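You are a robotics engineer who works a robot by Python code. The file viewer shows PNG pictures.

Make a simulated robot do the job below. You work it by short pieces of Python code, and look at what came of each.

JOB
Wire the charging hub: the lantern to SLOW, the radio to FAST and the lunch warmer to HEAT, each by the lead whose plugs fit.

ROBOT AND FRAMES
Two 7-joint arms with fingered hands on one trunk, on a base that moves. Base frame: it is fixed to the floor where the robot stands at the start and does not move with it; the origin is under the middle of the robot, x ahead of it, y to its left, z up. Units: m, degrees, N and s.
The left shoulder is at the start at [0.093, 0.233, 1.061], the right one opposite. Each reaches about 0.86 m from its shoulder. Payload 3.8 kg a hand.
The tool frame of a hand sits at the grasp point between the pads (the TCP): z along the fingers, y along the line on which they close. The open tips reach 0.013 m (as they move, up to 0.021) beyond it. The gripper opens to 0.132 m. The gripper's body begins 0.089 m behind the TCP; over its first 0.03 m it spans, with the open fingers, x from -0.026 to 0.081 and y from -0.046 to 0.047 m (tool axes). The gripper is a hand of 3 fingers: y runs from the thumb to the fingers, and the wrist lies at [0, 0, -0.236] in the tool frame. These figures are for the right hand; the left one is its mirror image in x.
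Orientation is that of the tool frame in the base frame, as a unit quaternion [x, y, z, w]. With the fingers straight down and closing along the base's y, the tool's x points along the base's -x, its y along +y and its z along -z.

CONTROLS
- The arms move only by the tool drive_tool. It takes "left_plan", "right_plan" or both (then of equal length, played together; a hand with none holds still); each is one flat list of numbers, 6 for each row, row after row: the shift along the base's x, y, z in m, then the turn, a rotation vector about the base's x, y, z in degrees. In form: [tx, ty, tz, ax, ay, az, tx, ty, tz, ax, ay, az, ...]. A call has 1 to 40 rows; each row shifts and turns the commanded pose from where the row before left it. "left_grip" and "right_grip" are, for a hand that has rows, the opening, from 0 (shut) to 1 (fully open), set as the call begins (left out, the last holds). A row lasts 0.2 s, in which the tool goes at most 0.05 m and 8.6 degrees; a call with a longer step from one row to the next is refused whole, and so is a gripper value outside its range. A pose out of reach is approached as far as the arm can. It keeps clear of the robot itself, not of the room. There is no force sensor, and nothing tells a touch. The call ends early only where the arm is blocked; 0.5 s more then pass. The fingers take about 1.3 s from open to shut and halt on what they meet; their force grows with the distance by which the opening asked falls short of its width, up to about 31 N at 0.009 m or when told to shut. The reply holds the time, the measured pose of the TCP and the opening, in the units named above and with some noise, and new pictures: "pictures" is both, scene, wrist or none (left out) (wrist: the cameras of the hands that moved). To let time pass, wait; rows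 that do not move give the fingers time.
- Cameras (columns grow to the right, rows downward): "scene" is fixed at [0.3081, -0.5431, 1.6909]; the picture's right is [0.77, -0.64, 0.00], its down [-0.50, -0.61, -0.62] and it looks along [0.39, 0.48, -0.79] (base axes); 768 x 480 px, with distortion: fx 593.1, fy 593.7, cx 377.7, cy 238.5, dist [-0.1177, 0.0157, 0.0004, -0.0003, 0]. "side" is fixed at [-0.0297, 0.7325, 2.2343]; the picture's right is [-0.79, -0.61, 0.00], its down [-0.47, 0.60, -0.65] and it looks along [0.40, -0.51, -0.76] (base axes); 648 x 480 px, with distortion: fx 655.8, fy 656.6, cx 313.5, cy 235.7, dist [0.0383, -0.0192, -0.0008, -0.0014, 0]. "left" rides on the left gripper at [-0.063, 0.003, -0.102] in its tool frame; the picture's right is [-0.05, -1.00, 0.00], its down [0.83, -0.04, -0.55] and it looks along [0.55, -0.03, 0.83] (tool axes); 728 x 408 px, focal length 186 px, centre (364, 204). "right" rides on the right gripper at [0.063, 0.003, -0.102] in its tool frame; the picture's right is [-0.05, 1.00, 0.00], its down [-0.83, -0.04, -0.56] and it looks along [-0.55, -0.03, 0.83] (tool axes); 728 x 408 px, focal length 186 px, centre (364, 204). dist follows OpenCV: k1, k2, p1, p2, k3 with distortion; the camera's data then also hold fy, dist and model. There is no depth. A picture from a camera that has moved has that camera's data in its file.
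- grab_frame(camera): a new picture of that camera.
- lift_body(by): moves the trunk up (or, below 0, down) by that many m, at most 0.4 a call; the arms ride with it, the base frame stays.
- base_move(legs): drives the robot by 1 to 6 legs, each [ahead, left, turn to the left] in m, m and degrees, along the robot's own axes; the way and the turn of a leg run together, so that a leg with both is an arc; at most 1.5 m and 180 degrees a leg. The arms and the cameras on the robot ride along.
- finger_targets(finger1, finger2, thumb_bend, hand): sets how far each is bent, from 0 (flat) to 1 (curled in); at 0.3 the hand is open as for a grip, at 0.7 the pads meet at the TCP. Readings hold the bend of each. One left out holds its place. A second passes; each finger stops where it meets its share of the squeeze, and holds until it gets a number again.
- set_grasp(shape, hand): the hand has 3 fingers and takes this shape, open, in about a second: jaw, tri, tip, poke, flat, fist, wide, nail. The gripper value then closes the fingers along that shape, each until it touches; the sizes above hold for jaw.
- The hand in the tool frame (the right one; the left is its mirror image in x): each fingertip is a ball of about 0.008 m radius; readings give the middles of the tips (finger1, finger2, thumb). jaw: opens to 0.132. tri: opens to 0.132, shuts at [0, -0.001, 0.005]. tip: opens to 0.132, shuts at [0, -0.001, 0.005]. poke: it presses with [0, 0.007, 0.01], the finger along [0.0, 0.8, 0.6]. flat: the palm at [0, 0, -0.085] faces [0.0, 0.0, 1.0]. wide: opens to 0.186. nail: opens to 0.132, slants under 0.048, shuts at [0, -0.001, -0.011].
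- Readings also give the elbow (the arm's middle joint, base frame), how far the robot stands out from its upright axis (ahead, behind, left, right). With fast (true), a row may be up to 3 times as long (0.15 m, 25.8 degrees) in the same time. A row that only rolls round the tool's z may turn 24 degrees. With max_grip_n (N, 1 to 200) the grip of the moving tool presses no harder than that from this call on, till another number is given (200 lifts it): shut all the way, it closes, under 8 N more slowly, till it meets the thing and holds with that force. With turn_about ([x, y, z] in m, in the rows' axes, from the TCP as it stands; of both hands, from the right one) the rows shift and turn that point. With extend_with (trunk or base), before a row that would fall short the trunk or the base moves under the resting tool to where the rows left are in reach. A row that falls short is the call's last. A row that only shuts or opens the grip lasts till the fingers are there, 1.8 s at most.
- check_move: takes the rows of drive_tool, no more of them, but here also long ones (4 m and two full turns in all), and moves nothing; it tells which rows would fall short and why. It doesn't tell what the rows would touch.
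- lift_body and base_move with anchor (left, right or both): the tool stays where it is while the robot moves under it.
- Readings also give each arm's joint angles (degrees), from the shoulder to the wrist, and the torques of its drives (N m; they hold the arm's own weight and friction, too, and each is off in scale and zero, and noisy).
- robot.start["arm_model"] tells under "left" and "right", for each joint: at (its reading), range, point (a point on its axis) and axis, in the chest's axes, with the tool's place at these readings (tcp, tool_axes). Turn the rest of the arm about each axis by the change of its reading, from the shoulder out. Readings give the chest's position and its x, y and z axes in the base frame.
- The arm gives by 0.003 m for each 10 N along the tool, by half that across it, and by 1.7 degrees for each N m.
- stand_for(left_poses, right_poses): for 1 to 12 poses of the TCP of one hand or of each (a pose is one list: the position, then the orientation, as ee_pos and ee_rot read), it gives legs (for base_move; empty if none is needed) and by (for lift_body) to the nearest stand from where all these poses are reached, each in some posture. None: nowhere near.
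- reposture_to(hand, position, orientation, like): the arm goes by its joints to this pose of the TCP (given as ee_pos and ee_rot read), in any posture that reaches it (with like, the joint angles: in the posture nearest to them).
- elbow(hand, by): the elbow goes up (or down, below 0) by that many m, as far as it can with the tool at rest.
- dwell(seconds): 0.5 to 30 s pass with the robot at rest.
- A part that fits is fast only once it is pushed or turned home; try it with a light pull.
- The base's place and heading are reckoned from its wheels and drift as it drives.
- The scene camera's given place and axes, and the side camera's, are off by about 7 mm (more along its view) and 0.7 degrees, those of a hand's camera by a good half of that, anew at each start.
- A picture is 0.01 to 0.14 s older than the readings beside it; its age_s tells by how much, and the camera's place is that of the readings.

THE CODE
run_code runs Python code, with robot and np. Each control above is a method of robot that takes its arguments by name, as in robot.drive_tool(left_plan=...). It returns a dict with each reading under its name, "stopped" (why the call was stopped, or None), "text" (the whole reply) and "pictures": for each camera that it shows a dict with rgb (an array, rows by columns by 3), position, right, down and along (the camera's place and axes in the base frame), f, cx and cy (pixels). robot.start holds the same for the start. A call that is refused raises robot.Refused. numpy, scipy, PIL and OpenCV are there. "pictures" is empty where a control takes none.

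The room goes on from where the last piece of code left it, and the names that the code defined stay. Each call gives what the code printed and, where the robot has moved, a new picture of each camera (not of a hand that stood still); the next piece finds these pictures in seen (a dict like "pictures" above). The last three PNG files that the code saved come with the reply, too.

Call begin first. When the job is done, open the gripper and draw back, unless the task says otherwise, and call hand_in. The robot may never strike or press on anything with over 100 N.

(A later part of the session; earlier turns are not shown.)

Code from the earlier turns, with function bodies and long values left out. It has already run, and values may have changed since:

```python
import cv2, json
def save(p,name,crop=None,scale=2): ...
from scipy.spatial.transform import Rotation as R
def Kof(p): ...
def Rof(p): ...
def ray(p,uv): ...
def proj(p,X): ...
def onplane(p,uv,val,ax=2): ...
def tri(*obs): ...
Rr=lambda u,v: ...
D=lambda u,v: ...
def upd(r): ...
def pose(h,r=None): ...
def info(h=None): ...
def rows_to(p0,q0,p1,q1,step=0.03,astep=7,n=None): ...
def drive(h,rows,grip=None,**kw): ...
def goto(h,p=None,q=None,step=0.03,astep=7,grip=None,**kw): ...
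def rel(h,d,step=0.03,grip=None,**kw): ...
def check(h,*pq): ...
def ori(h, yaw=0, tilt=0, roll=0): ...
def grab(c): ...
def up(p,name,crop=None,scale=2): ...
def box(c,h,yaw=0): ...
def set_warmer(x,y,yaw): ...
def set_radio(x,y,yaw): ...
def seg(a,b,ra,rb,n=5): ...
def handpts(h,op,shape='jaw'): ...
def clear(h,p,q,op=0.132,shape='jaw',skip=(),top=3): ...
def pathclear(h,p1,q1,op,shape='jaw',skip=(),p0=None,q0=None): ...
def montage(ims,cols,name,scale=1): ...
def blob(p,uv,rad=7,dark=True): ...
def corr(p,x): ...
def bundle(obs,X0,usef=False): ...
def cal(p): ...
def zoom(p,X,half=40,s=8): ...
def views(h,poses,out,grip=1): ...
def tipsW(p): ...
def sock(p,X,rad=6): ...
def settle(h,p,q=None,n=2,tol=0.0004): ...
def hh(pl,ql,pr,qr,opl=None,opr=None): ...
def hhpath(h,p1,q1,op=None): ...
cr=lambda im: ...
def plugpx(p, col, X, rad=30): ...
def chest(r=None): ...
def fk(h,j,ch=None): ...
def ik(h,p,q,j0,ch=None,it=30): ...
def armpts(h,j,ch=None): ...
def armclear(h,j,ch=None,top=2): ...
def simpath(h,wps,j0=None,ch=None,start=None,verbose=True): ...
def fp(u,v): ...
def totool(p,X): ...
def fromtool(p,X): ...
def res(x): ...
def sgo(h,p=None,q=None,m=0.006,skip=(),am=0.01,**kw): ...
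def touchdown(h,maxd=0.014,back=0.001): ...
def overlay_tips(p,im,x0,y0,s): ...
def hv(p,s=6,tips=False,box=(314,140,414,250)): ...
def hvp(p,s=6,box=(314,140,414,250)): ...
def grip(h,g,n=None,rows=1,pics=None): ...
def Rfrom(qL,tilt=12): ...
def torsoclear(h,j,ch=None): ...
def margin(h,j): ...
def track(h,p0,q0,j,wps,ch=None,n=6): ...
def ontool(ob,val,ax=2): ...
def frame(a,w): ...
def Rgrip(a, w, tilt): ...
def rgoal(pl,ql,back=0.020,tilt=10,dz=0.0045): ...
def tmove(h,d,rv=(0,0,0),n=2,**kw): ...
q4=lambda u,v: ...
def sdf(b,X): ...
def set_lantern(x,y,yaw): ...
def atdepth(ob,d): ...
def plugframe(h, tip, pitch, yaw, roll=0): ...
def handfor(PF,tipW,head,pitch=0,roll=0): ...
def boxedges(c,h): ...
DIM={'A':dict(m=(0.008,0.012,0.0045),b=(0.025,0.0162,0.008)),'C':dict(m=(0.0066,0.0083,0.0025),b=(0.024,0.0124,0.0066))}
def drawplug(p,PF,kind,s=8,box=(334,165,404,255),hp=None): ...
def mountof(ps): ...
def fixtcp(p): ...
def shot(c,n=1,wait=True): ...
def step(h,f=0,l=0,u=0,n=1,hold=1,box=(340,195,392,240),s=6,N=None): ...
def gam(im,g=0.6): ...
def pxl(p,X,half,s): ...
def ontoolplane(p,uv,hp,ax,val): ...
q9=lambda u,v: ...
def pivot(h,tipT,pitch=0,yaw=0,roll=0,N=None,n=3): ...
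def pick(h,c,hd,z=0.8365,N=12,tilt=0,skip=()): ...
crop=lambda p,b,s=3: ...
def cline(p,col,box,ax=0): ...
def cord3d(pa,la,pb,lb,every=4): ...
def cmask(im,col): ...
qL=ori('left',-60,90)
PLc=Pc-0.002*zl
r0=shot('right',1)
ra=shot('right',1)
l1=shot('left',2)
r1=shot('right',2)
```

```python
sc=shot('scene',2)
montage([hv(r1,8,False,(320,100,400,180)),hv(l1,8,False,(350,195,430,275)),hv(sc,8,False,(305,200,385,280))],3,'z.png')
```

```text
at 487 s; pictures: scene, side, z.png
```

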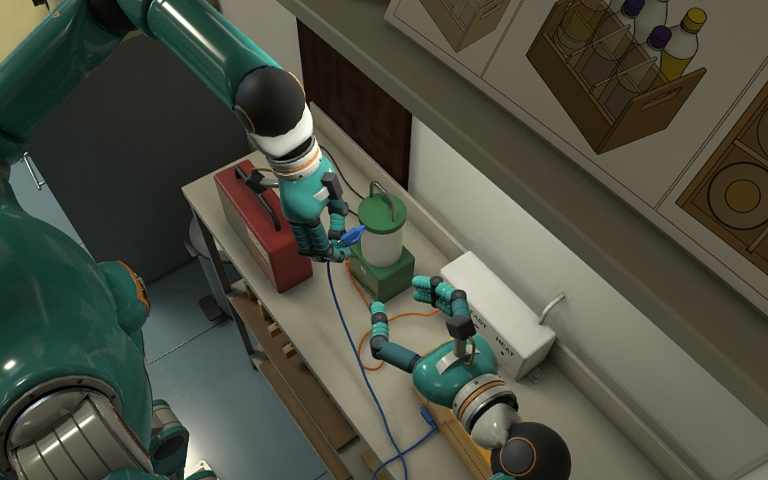

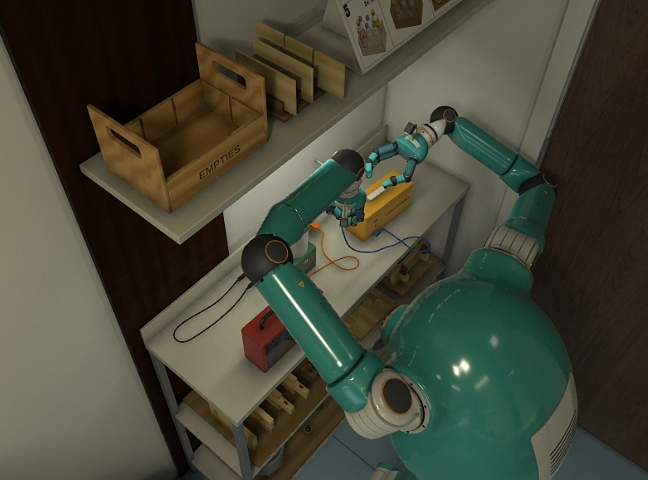

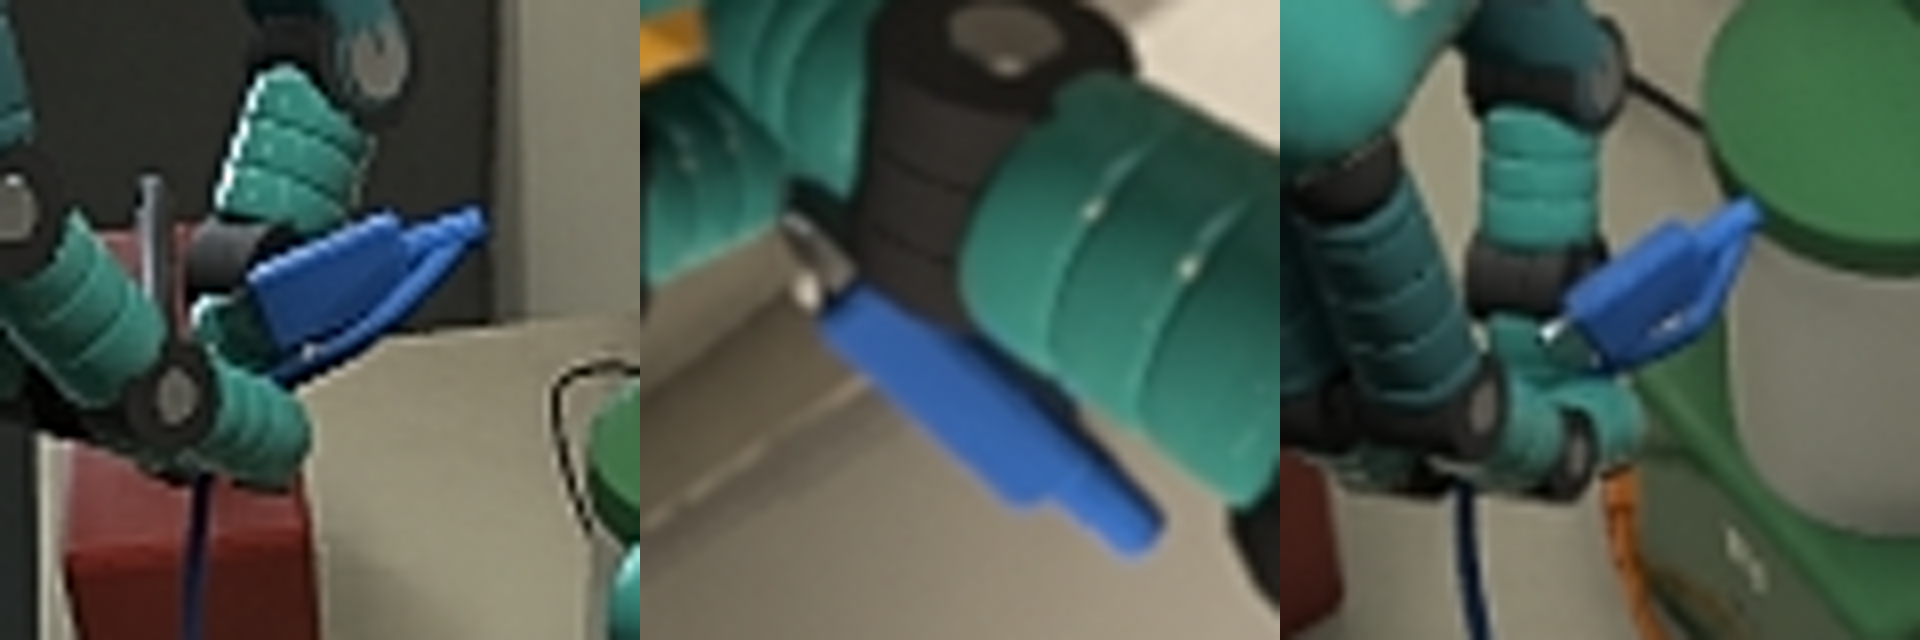

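```python
mr=hvp(r1,8,(320,100,400,180)); ml=hvp(l1,8,(350,195,430,275)); ms=hvp(sc,8,(305,200,385,280))
H=tri(mr(478,225),ml(1140,528)); print(H)
F=tri(mr(258,268),ml(838,300)); print(F)
Bk=tri(mr(392,218),ml(1030,480)); print(Bk)
K=tri(mr(400,303),ms(1690,318)); print(K, tri(mr(478,225),ms(1750,212)))
E=tri(mr(285,378),ms(1600,368)); print(E)
```

```text
(array([ 0.6001, -0.1603,  1.0893]), [[-0.0, 0.1], [0.1, 0.1]])
(array([ 0.5676, -0.154 ,  1.0835]), [[-0.8, 0.8], [1.8, 1.5]])
(array([ 0.5874, -0.1581,  1.0902]), [[-0.5, 0.7], [1.2, 1.2]])
(array([ 0.5904, -0.154 ,  1.0763]), [[0.5, -0.3], [-0.3, 0.4]]) (array([ 0.6055, -0.1489,  1.0851]), [[1.9, -1.1], [-1.4, 1.3]])
(array([ 0.5751, -0.1464,  1.0639]), [[2.1, -1.7], [-1.5, 2.1]])
at 487 s; pictures: none, as the robot has not moved
```

```python
pl,ql=pose('left')
STUB={'H':ql.inv().apply(H[0]-pl),'c':ql.inv().apply([0.63,-0.19,0.755]),'t':ql.inv().apply([0.26,0.966,0])}
print(STUB)
def hang(q,SB=None):
    SB=SB or STUB
    c=q.apply(SB['c']); c/=np.linalg.norm(c); t=q.apply(SB['t']); t-=c*(t@c); t/=np.linalg.norm(t); w=np.cross(t,c)
    g=np.array([0,0,-1.]); ax=np.cross(c,g); A=np.arctan2(np.linalg.norm(ax),c@g); ax/=np.linalg.norm(ax)+1e-9
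    th=np.linspace(0,A,200); th=th[np.argmin(abs(0.285*th-np.sin(A-th)))]
    Rr=R.from_rotvec(ax*th); return q.apply(SB['H']),Rr.apply(c),Rr.apply(w)
def rgrab(Hw,a,w,tilt=8,along=0.015,h='right'):
    q=Rgrip(a,w,tilt); return Hw+along*a-0.0045*q.apply([0,0,1]),q
res=[]
for yaw in range(-180,180,15):
  for el in range(-10,91,10):
    for sp in range(-180,180,15):
        q=R.from_euler('z',yaw,degrees=True)*ori('left',0,90-el)*R.from_euler('z',sp,degrees=True)
        if not(-135<=yaw<=15): continue
        Hh,a,w=hang(q)
        for sg in (1,-1):
            pr,qr=rgrab(Hh,a,sg*w); z=qr.apply([0,0,1]); hd=np.degrees(np.arctan2(z[1],z[0]))
            if 45<hd<125 and z[2]<0.0:
                d=hh(np.zeros(3),q,pr,qr,0.0,0.03)
                if d>0.008: res.append((np.degrees((q*ql.inv()).magnitude()),yaw,el,sp,round(d,3),round(hd),round(np.degrees(np.arcsin(-z[2]))),round(np.degrees(np.arccos(-a[2]))),sg))
res.sort(); print(len(res))
for r_ in res[:40]: print(np.round(r_,3))
```

```text
{'H': array([ 0.0371, -0.0304, -0.0185]), 'c': array([ 0.6588, -0.452 , -0.6039]), 't': array([-0.684 , -0.7062, -0.185 ])}
407
[ 10.191 -90.     70.    -30.      0.009  86.     12.     31.     -1.   ]
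[  14.119 -105.      70.     -45.       0.011   86.      12.      30.
   -1.   ]
[ 14.866 -60.     60.      0.      0.01  100.     17.     34.     -1.   ]
[ 15.853 -75.     60.    -15.      0.013 107.     19.     33.     -1.   ]
[ 17.14  -75.     70.    -30.      0.009 101.     12.     31.     -1.   ]
[  18.001 -120.      70.     -60.       0.012   83.      12.      28.
   -1.   ]
[ 18.461 -90.     60.    -30.      0.015 108.     19.     31.     -1.   ]
[  19.046 -105.      70.     -30.       0.009   71.      12.      31.
   -1.   ]
[ 19.296 -90.     70.    -45.      0.011 101.     12.     30.     -1.   ]
[ 20.973 -75.     60.      0.      0.01   85.     17.     34.     -1.   ]
[ 21.197 -60.     60.    -15.      0.013 122.     19.     33.     -1.   ]
[ 21.203 -45.     60.      0.      0.01  115.     17.     34.     -1.   ]
[  21.669 -135.      70.     -75.       0.012   79.      10.      27.
   -1.   ]
[  21.773 -120.      70.     -45.       0.011   71.      12.      30.
   -1.   ]
[  21.991 -105.      60.     -45.       0.016  104.      18.      29.
   -1.   ]
[  21.993 -105.      70.     -60.       0.012   98.      12.      28.
   -1.   ]
[ 22.371 -90.     60.    -15.      0.013  92.     19.     33.     -1.   ]
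[ 22.581 -75.     60.    -30.      0.015 123.     19.     31.     -1.   ]
[  24.712 -135.      70.     -60.       0.012   68.      12.      28.
   -1.   ]
[  24.857 -105.      60.     -30.       0.015   93.      19.      31.
   -1.   ]
[  24.906 -120.      70.     -75.       0.012   94.      10.      27.
   -1.   ]
[ 25.046 -90.     60.    -45.      0.016 119.     18.     29.     -1.   ]
[ 25.677 -45.     50.     15.      0.012 116.     23.     38.     -1.   ]
[  25.888 -120.      60.     -60.       0.017   99.      16.      27.
   -1.   ]
[  27.804 -135.      70.     -90.       0.011   89.       9.      26.
   -1.   ]
[  28.007 -120.      60.     -45.       0.016   89.      18.      29.
   -1.   ]
[  28.176 -105.      60.     -60.       0.017  114.      16.      27.
   -1.   ]
[ 28.896 -75.     50.      0.      0.016 118.     27.     35.     -1.   ]
[ 28.902 -60.     50.     15.      0.012 101.     23.     38.     -1.   ]
[  29.801 -135.      60.     -75.       0.018   92.      14.      26.
   -1.   ]
[ 30.256 -90.     50.    -15.      0.016 120.     27.     33.     -1.   ]
[ 30.538 -60.     70.    -30.      0.009 116.     12.     31.     -1.   ]
[  31.101 -105.      50.     -45.       0.019  123.      23.      29.
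   -1.   ]
[  31.447 -135.      60.     -60.       0.017   84.      16.      27.
   -1.   ]
[ 31.514 -75.     70.    -45.      0.011 116.     12.     30.     -1.   ]
[  31.598 -120.      60.     -75.       0.018  107.      14.      26.
   -1.   ]
[  32.718 -120.      70.     -30.       0.009   56.      12.      31.
   -1.   ]
[  32.733 -105.      50.     -30.       0.017  115.      26.      31.
   -1.   ]
[ 33.01  -90.     70.    -60.      0.012 113.     12.     28.     -1.   ]
[ 33.26 -90.    60.     0.     0.01  70.    17.    34.    -1.  ]
at 487 s; pictures: none, as the robot has not moved
```

```python
for r_ in [r for r in res if r[4]>=0.02 and r[5]<=100][:12]: print(np.round(r_,3))
def oL(yaw,el,sp): return R.from_euler('z',yaw,degrees=True)*ori('left',0,90-el)*R.from_euler('z',sp,degrees=True)
qL=oL(-120,50,-35); PLc=np.array([0.55,-0.14,1.07])
Hh,a,w=hang(qL); print(Hh,a,w); pr,qr=rgrab(PLc+Hh,a,-w); print(pr,qr.apply([0,0,1]),hh(PLc,qL,pr,qr,0,0.03))
simpath('left',[(PLc,qL)]); simpath('right',[(pr,qr)])
```

```text
[  39.56  -135.      50.     -60.       0.021   98.      20.      26.
   -1.   ]
[ 41.541 -30.     40.     45.      0.02   89.     48.     40.      1.   ]
[ 47.218 -45.     40.     45.      0.02   74.     48.     40.      1.   ]
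[48.397  0.    40.    75.     0.022 87.    42.    34.     1.   ]
[ 52.183  15.     40.     90.      0.025 100.     39.     32.      1.   ]
[ 52.751 -15.     40.     75.      0.022  72.     42.     34.      1.   ]
[ 54.633 -30.     50.     75.      0.02   98.     39.     34.      1.   ]
[56.116  0.    40.    90.     0.025 85.    39.    32.     1.   ]
[ 56.253 -60.     40.     45.      0.02   59.     48.     40.      1.   ]
[ 57.125 -15.     50.     90.      0.021  99.     37.     32.      1.   ]
[ 59.531  15.     40.    105.      0.028  99.     36.     29.      1.   ]
[ 60.384 -30.     40.     75.      0.022  57.     42.     34.      1.   ]
[ 0.0409 -0.0213  0.0225] [ 0.4788 -0.1459 -0.8657] [-0.8348 -0.381  -0.3974]
[ 0.599  -0.1675  1.0814] [-0.2026  0.8838 -0.4218] 0.017352604707018552
left [ 0.55 -0.14  1.07] j [ 116.   37.  -68.   86.  128.  -70. -102.] err 0.000 arm (0.04, 'shelf') hand [(0.061, 'lhandle')] elb [0.53 0.27 1.2 ]
right [ 0.599  -0.1675  1.0814] j [ 62.  63. -11.  94. 132. -89.   8.] err 0.000 arm (0.046, 'rwall') hand [(0.0458, 'lhandle')] elb [ 0.41 -0.48  1.04]
at 487 s; pictures: none, as the robot has not moved
```

```python
sgo('left',PLc,qL,astep=8)
upd(robot.dwell(seconds=1))
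r1=shot('right',2); l1=shot('left',1); sc=shot('scene',1)
Hw=PLc+Hh
montage([zoom(r1,Hw,40,8)[0],zoom(l1,Hw,40,8)[0],zoom(sc,Hw,40,8)[0]],3,'z.png')
```

```text
at 491 s; pictures: scene, left, side, z.png
```

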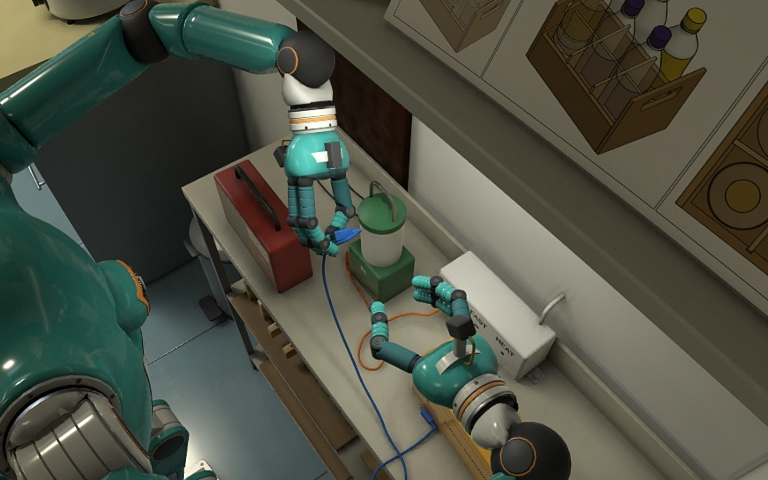

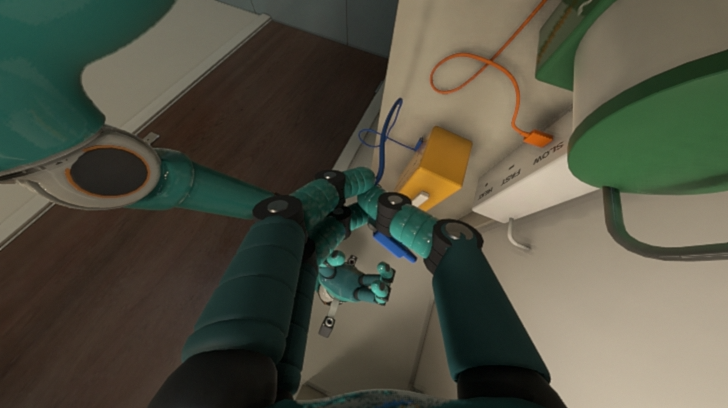

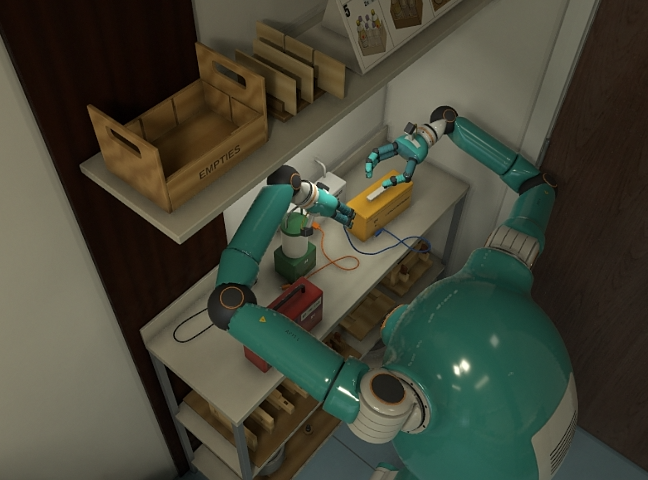

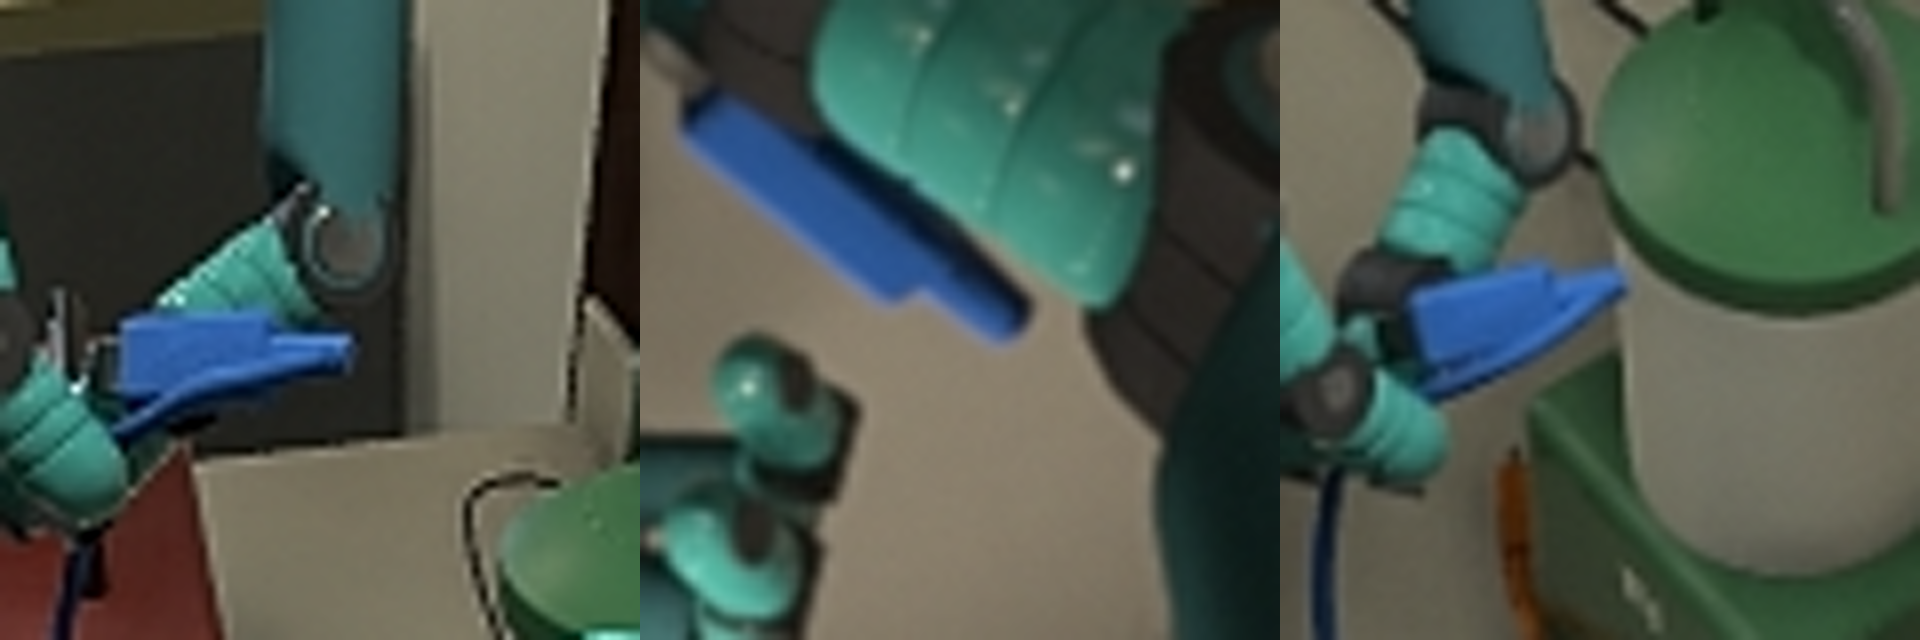

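```python
q2=oL(-95,5,-70); P2=np.array([0.55,-0.14,1.10])
simpath('left',[(P2,q2)])
sgo('left',P2,q2,astep=7); info('left')
upd(robot.dwell(seconds=1))
r1=shot('right',2); l1=shot('left',1); sc=shot('scene',1)
Hw=P2+hang(q2)[0]
montage([zoom(r1,Hw,40,8)[0],zoom(l1,Hw,40,8)[0],zoom(sc,Hw,40,8)[0]],3,'z.png')
```

```text
left [ 0.55 -0.14  1.1 ] j [ 90.  51. -62. 113. 138. -18. -73.] err 0.000 arm (0.081, 'rhandle') hand [(0.0725, 'ltop')] elb [0.49 0.38 1.09]
left pos [ 0.5493 -0.14    1.0997] z [-0.0882 -0.9919 -0.0918] y [-0.3498 -0.0555  0.9352] open 0.0 bend [0.72, 0.73, 0.7] 
   j [91.8, 51.4, -62.2, 114.0, 137.2, -17.6, -71.6] elb [0.496, 0.3848, 1.0975] t 493.2
at 496 s; pictures: scene, left, side, z.png
```

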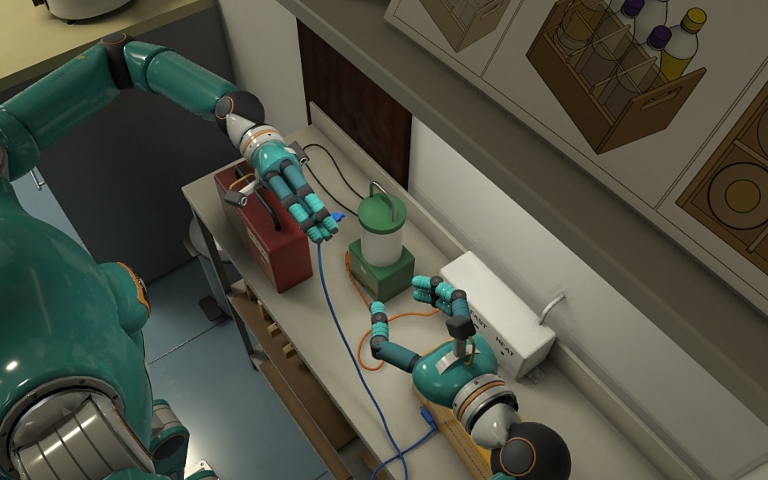

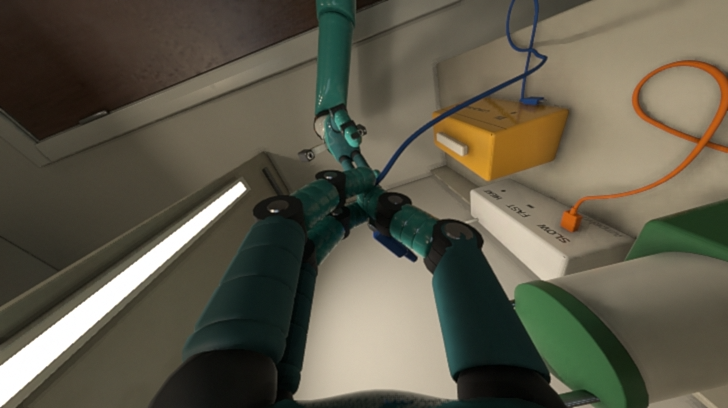

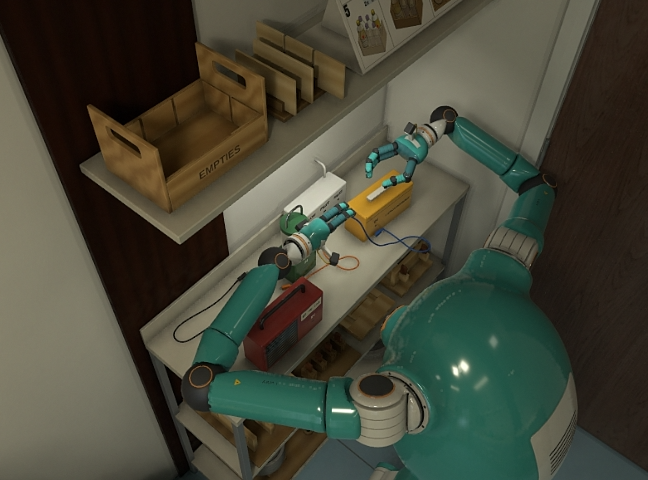

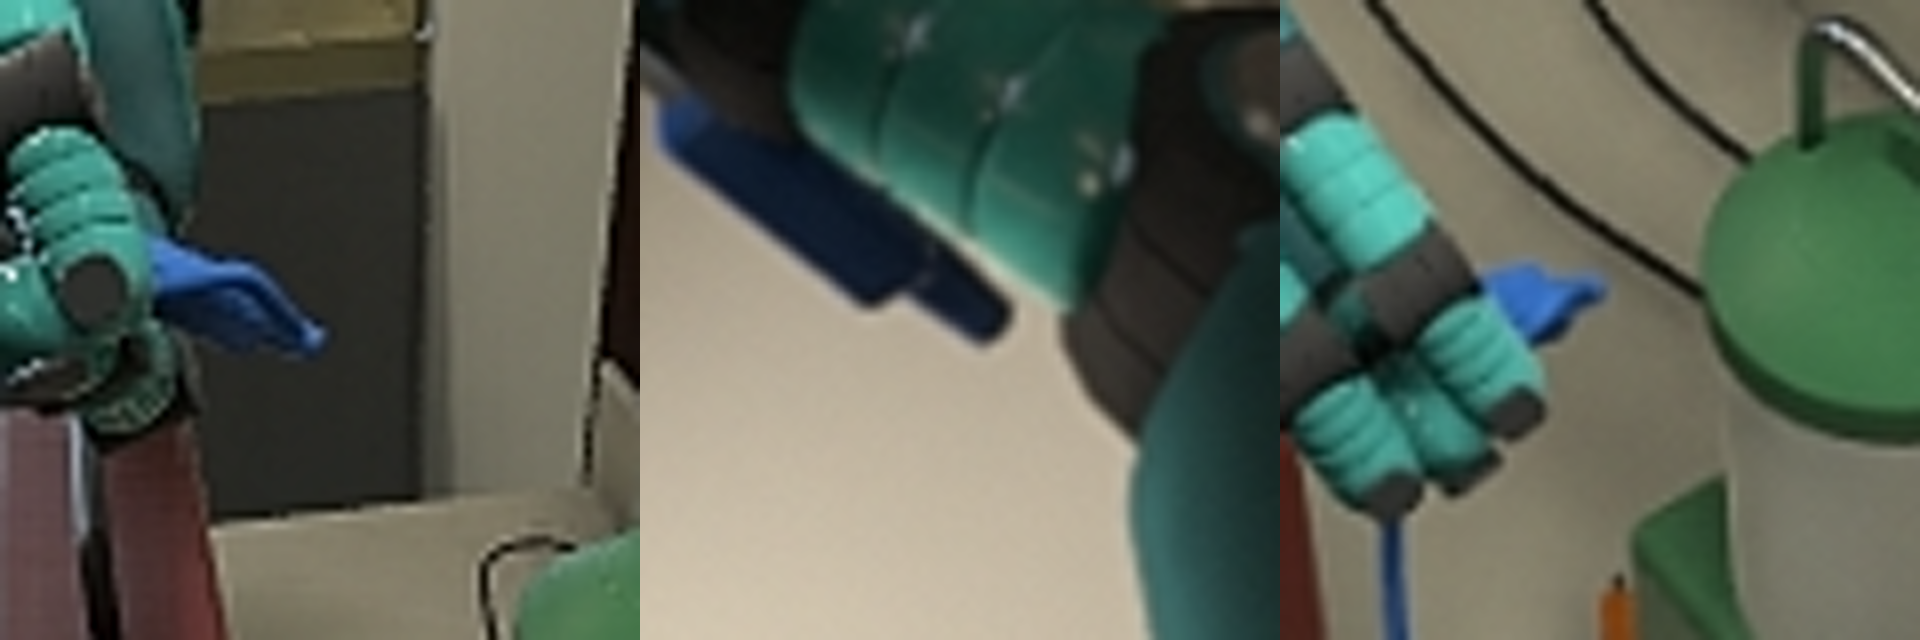

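```python
q3=oL(-90,-5,-160); P3=np.array([0.55,-0.14,1.12])
simpath('left',[(P3,q3)])
sgo('left',P3,q3,astep=7); info('left')
upd(robot.dwell(seconds=1.5))
r1=shot('right',2); l1=shot('left',1); sc=shot('scene',1)
Hw=P3+hang(q3)[0]; print(hang(q3))
montage([zoom(r1,Hw,40,8)[0],zoom(l1,Hw,40,8)[0],zoom(sc,Hw,40,8)[0]],3,'z.png')
```

```text
left [ 0.55 -0.14  1.12] j [ 87.  51. -62. 118. 162.  -6. -10.] err 0.000 arm (0.063, 'rhandle') hand [(0.0633, 'rhandle')] elb [0.49 0.39 1.07]
left pos [ 0.5492 -0.1408  1.1214] z [ 0.0032 -0.9963  0.0858] y [0.94   0.0322 0.3397] open 0.0 bend [0.72, 0.72, 0.7] 
   j [85.2, 49.7, -59.1, 118.2, 141.7, -6.5, 9.9] elb [0.4876, 0.3861, 1.0619] t 498.8
(array([-0.0159,  0.0145, -0.0466]), array([-0.0467,  0.1251, -0.991 ]), array([-0.3396, -0.935 , -0.102 ]))
at 502 s; pictures: scene, left, side, z.png
```

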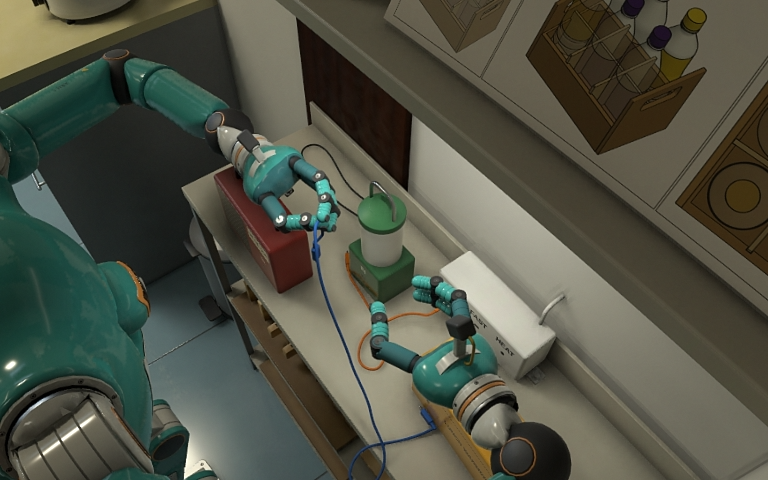

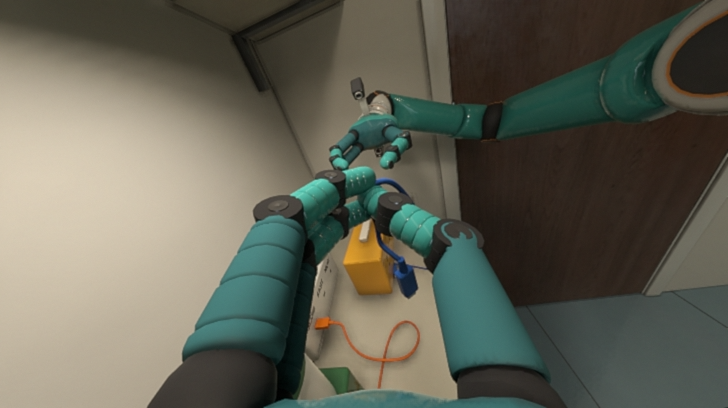

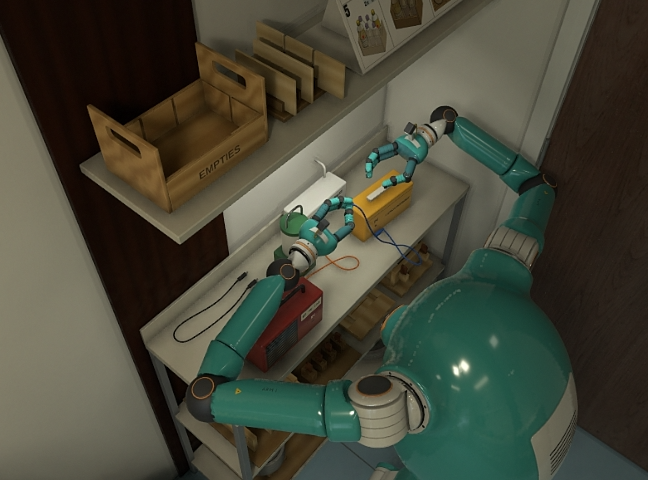

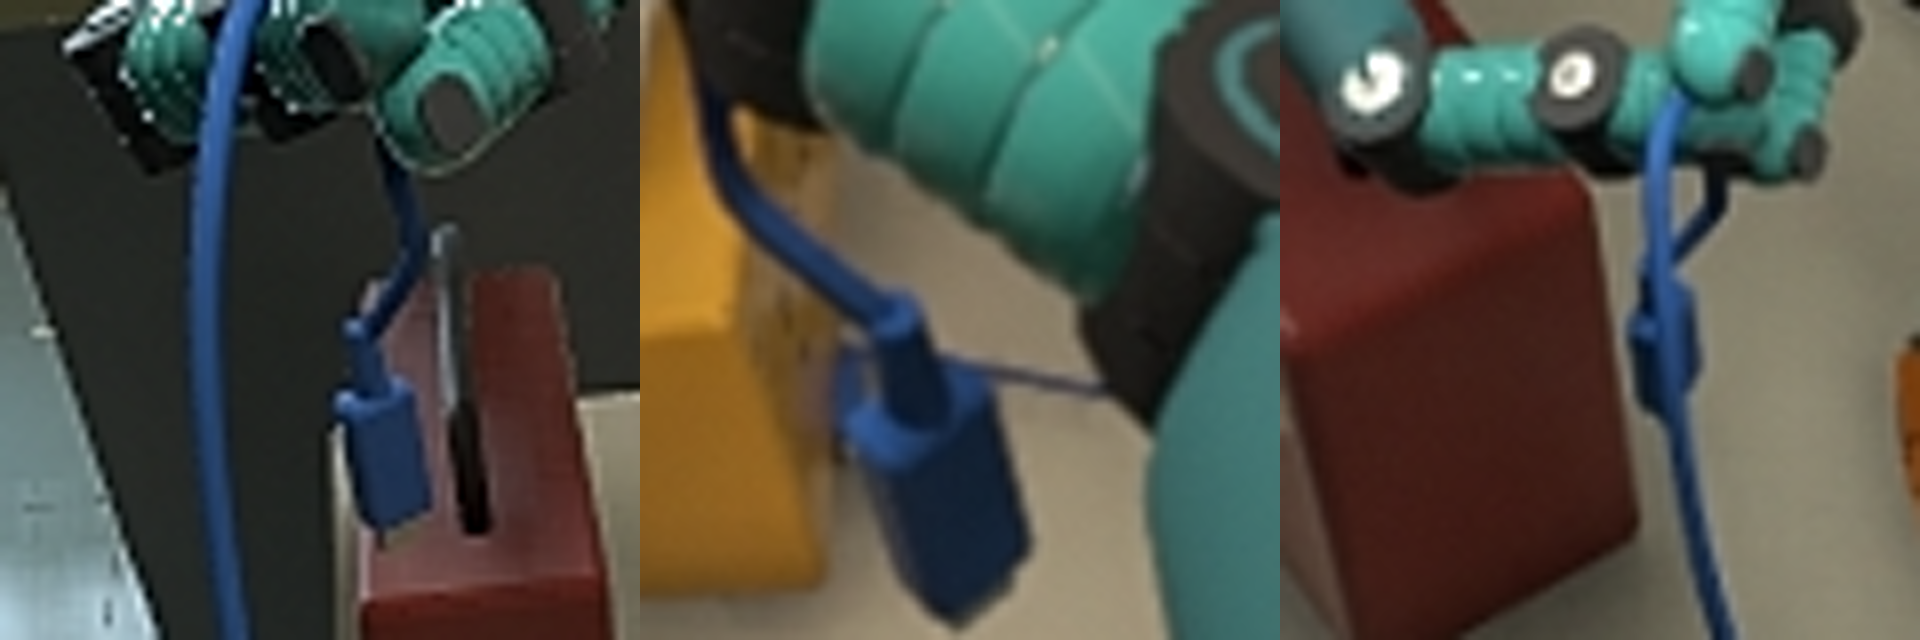

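```python
print(DIM)
from scipy.optimize import least_squares
# plug frame: origin at the middle of the body's front face, x forward, y across the width, z across the thickness
BL,BW,BT,RLn=0.024,0.0124,0.0066,0.011
def plugwire():
    E=[]
    for c,h in [([-BL/2,0,0],[BL/2,BW/2,BT/2]),([0.0033,0,0],[0.0033,0.00415,0.00125])]:
        E+=[(np.array(a),np.array(b)) for a,b in boxedges(np.array(c),np.array(h))]
    E.append((np.array([-BL,0,0]),np.array([-BL-RLn,0,0])))
    return E
def overlay(p,O,Q,X=None,half=30,s=10,E=None,g=1.0):
    p=cal(p); X=O+Q.apply([-0.012,0,0]) if X is None else X
    im,m=zoom(p,X,half,s); im=gam(im,g).copy() if g!=1 else im.copy(); uv0=proj(p,X)[0].astype(int)-half
    for a,b in (E or plugwire()):
        uv=((proj(p,O+Q.apply([a,b]))-uv0+.5)*s-.5).round().astype(int)
        cv2.line(im,tuple(map(int,uv[0])),tuple(map(int,uv[1])),(255,255,0),1,cv2.LINE_AA)
    return im,m
def fitpts(obs,O0,Q0,prior=None):
    def res(x):
        Q=R.from_rotvec(x[3:])*Q0; O=O0+x[:3]; r=[]
        for (p,uv),X in obs: r+=list(proj(cal(p),O+Q.apply(np.array(X,float)))[0]-np.array(uv))
        r+=list(x[:3]*10)+list(x[3:]*0.1)
        if prior: r+=list(prior(O,Q))
        return np.array(r)
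    s=least_squares(res,np.zeros(6),x_scale=[.001]*3+[.05]*3); print('res',s.fun[:2*len(obs)].round(1))
    return O0+s.x[:3],R.from_rotvec(s.x[3:])*Q0
def Qaw(a,w):
    a,w=frame(a,w); return R.from_matrix(np.array([a,w,np.cross(a,w)]).T)
mr=zoom(r1,Hw,40,8)[1]; ml=zoom(l1,Hw,40,8)[1]
Hn=tri(mr(357,328),ml(895,315)); Bn=tri(mr(373,397),ml(917,410)); print(Hn,Bn)
Q0=Qaw([0,0,-1],[0.7,0.7,0]); O0=Hn[0]+np.array([0,0,-0.035])
O,Q=fitpts([(mr(357,328),[-BL-RLn,0,0]),(ml(895,315),[-BL-RLn,0,0]),(mr(373,397),[-BL,0,0]),(ml(917,410),[-BL,0,0]),(mr(392,512),[0,0,0]),(ml(965,565),[0,0,0]),(mr(402,382),[-BL,BW/2,0]),(mr(344,409),[-BL,-BW/2,0]),(ml(868,448),[-BL,BW/2,0]),(ml(968,365),[-BL,-BW/2,0])],O0,Q0)
print(O,Q.as_matrix().T)
r2=shot('right',2); l2=shot('left',2)
montage([overlay(p,O,Q,half=25,s=12)[0] for p in (r1,l1,r2,l2)],2,'z.png')
```

```text
{'A': {'m': (0.008, 0.012, 0.0045), 'b': (0.025, 0.0162, 0.008)}, 'C': {'m': (0.0066, 0.0083, 0.0025), 'b': (0.024, 0.0124, 0.0066)}}
(array([ 0.5394, -0.1277,  1.0741]), [[0.1, -0.0], [0.2, -0.0]]) (array([ 0.5399, -0.128 ,  1.0622]), [[0.1, -0.0], [0.2, -0.0]])
res [ 0.3  0.1 -0.1  0.4 -0.1 -0.5  0.2 -0.7  0.7  1.   0.2  0.5 -0.1 -0.3
 -0.2 -0.3 -0.2  0.1  0.2 -0.5]
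[ 0.5401 -0.1289  1.0389] [[ 0.0108 -0.0376 -0.9992]
 [ 0.8281  0.5604 -0.0122]
 [ 0.5604 -0.8274  0.0372]]
at 503 s; pictures: scene, side, z.png
```

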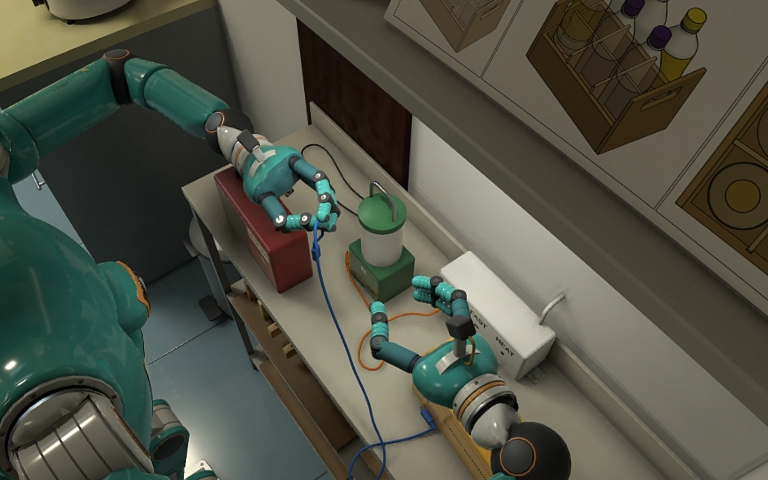

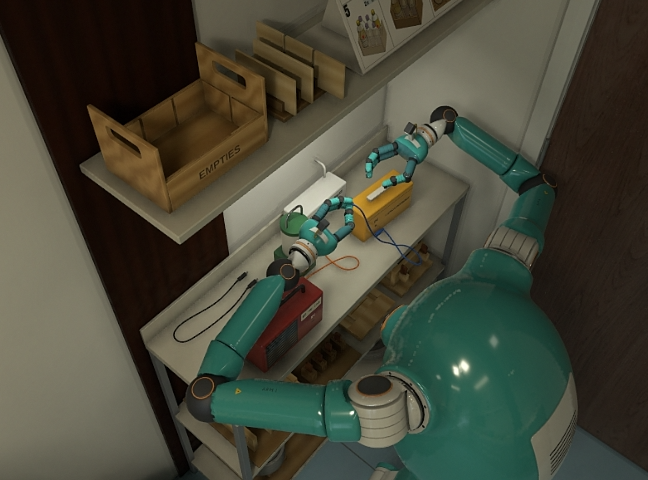

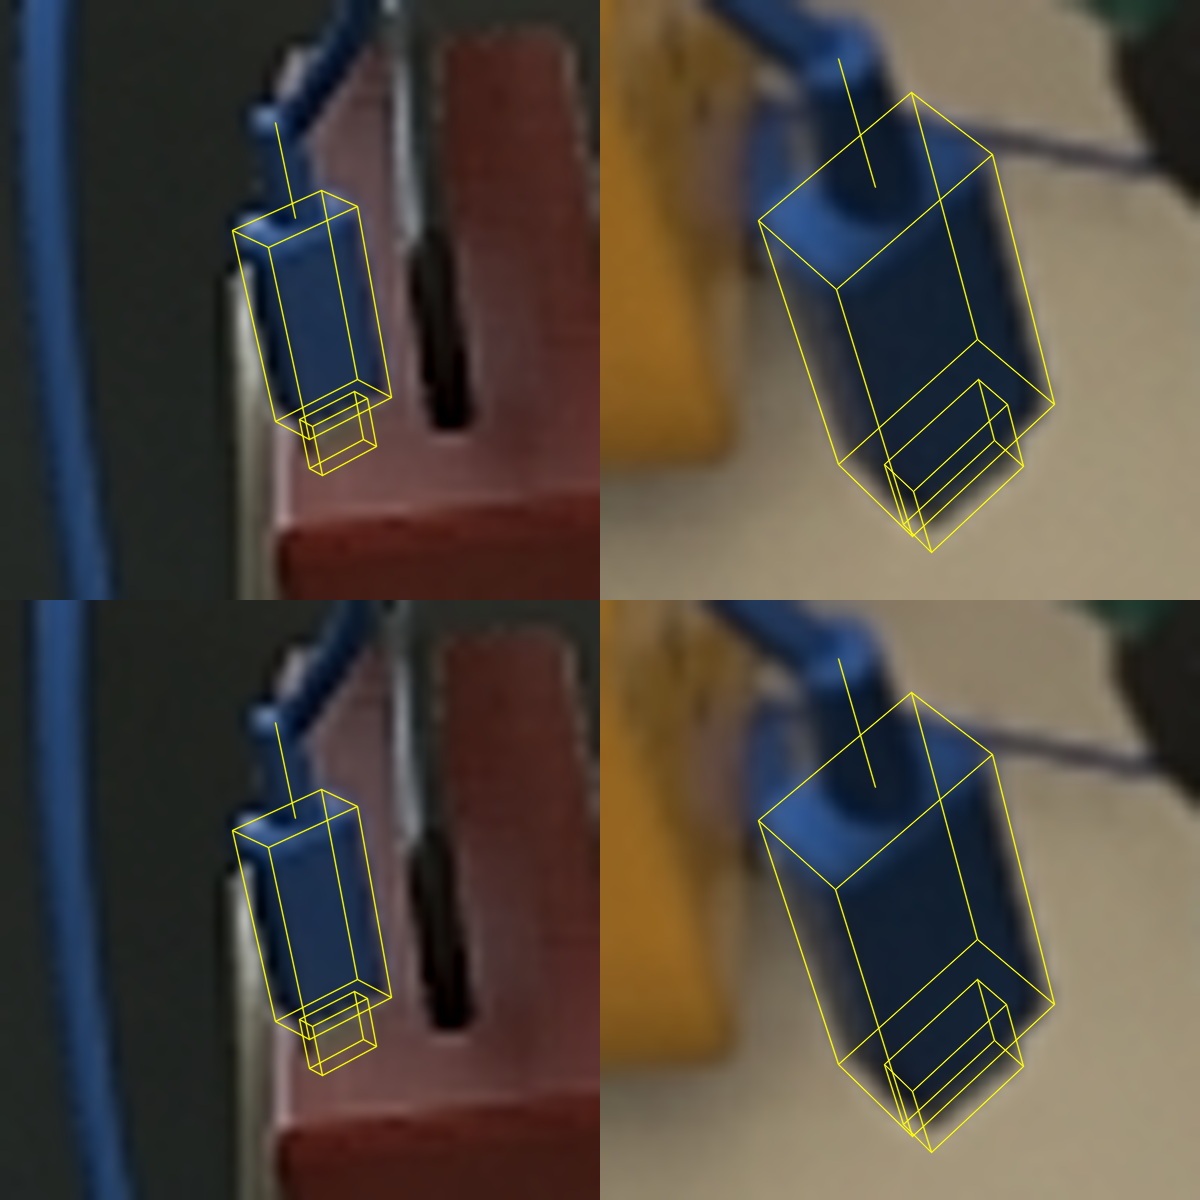

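```python
def rgrab2(O,Q,back=0.0203,tilt=4,z0=0.0047,h='right',sg=1):
    a=Q.apply([1,0,0]); w=sg*Q.apply([0,1,0]); q=Rgrip(a,w,tilt)
    if h=='left': q=q*R.from_euler('z',180,degrees=True)
    return O-back*a-z0*q.apply([0,0,1]),q
pl,ql=pose('left')
for dy in (-20,-35,-50):
    Rz=R.from_euler('z',dy,degrees=True); P4=np.array([0.55,-0.13,1.17]); q4=Rz*ql
    O4=P4+Rz.apply(O-pl); Q4=Rz*Q
    pr,qr=rgrab2(O4,Q4); print(dy,pr,qr.apply([0,0,1]),hh(P4,q4,pr,qr,0,0.03))
    simpath('left',[(P4,q4)]); simpath('right',[(pr-0.05*qr.apply([0,0,1]),qr),(pr,qr)])
```

```text
-20 [ 0.5466 -0.1194  1.1084] [-0.2433  0.9641 -0.1068] 0.023956860186257672
left [ 0.55 -0.13  1.17] j [ 86.  41. -45. 100. 151. -42.   5.] err 0.000 arm (0.064, 'rhandle') hand [(0.1031, 'lhandle')] elb [0.5  0.34 1.05]
right [ 0.5588 -0.1676  1.1137] j [ 51.  64.  -6. 100. 149. -80.  29.] err 0.000 arm (0.045, 'rwall') hand [(0.0828, 'lhandle')] elb [ 0.37 -0.5   1.01]
right [ 0.5466 -0.1194  1.1084] j [ 52.  62.  -9. 107. 145. -72.  32.] err 0.000 arm (0.095, 'rwall') hand [(0.0705, 'lhandle')] elb [ 0.37 -0.49  1.  ]
-35 [ 0.5495 -0.1188  1.1084] [ 0.0146  0.9942 -0.1068] 0.02395686018625766
left [ 0.55 -0.13  1.17] j [ 90.  33. -44.  82. 156. -65.   0.] err 0.000 arm (0.057, 'rhandle') hand [(0.0849, 'lhandle')] elb [0.52 0.29 1.06]
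right [ 0.5487 -0.1685  1.1137] j [ 35.  69.   5. 115. 145. -63.  34.] err 0.000 arm (0.044, 'rwall') hand [(0.1003, 'lhandle')] elb [ 0.3  -0.53  1.01]
right [ 0.5495 -0.1188  1.1084] j [ 42.  68.  -3. 119. 140. -54.  38.] err 0.000 arm (0.064, 'rwall') hand [(0.0797, 'lhandle')] elb [ 0.33 -0.52  1.01]
-50 [ 0.5524 -0.1191  1.1084] [ 0.2714  0.9565 -0.1068] 0.02395686018625768
left [ 0.55 -0.13  1.17] j [ 96.  23. -45.  62. 159. -87.  -3.] err 0.000 arm (0.044, 'wall') hand [(0.0393, 'wall')] elb [0.53 0.23 1.08]
right [ 0.5388 -0.1669  1.1137] j [ 19.  74.  17. 129. 138. -44.  43.] err 0.000 arm (0.043, 'rwall') hand [(0.1155, 'lhandle')] elb [ 0.25 -0.55  1.03]
right [ 0.5524 -0.1191  1.1084] j [ 31.  77.   2. 131. 133. -33.  47.] err 0.000 arm (0.043, 'rwall') hand [(0.09, 'lhandle')] elb [ 0.28 -0.55  1.05]
at 503 s; pictures: none, as the robot has not moved
```

```python
Rz=R.from_euler('z',-28,degrees=True); P4=np.array([0.55,-0.13,1.17]); q4=Rz*ql
O4=P4+Rz.apply(O-pl); Q4=Rz*Q
sgo('left',P4,q4,step=0.012,astep=4)
pr,qr=rgrab2(O4,Q4)
sgo('right',pr-0.055*qr.apply([0,0,1]),qr,grip=0.24); info()
upd(robot.dwell(seconds=1.5))
r2=shot('right',2); l2=shot('left',2)
montage([overlay(p,O4,Q4,half=25,s=14)[0] for p in (r2,l2)],2,'z.png')
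```

```text
left pos [ 0.5516 -0.1288  1.1688] z [-0.4602 -0.8839  0.0834] y [ 0.8471 -0.409   0.3392] open 0.0 bend [0.72, 0.72, 0.7] 
   j [83.5, 31.9, -36.6, 90.2, 143.9, -57.9, 9.4] elb [0.506, 0.3029, 1.0236] t 506.6
right pos [ 0.5548 -0.1714  1.1139] z [-0.1122  0.9875 -0.1111] y [ 0.9937  0.1111 -0.0162] open 0.0319 bend [0.6, 0.61, 0.6] 
   j [43.2, 64.1, 2.5, 107.0, 144.3, -73.8, 34.5] elb [0.3394, -0.5078, 0.9997] t 506.6
at 509 s; pictures: scene, right, left, side, z.png
```

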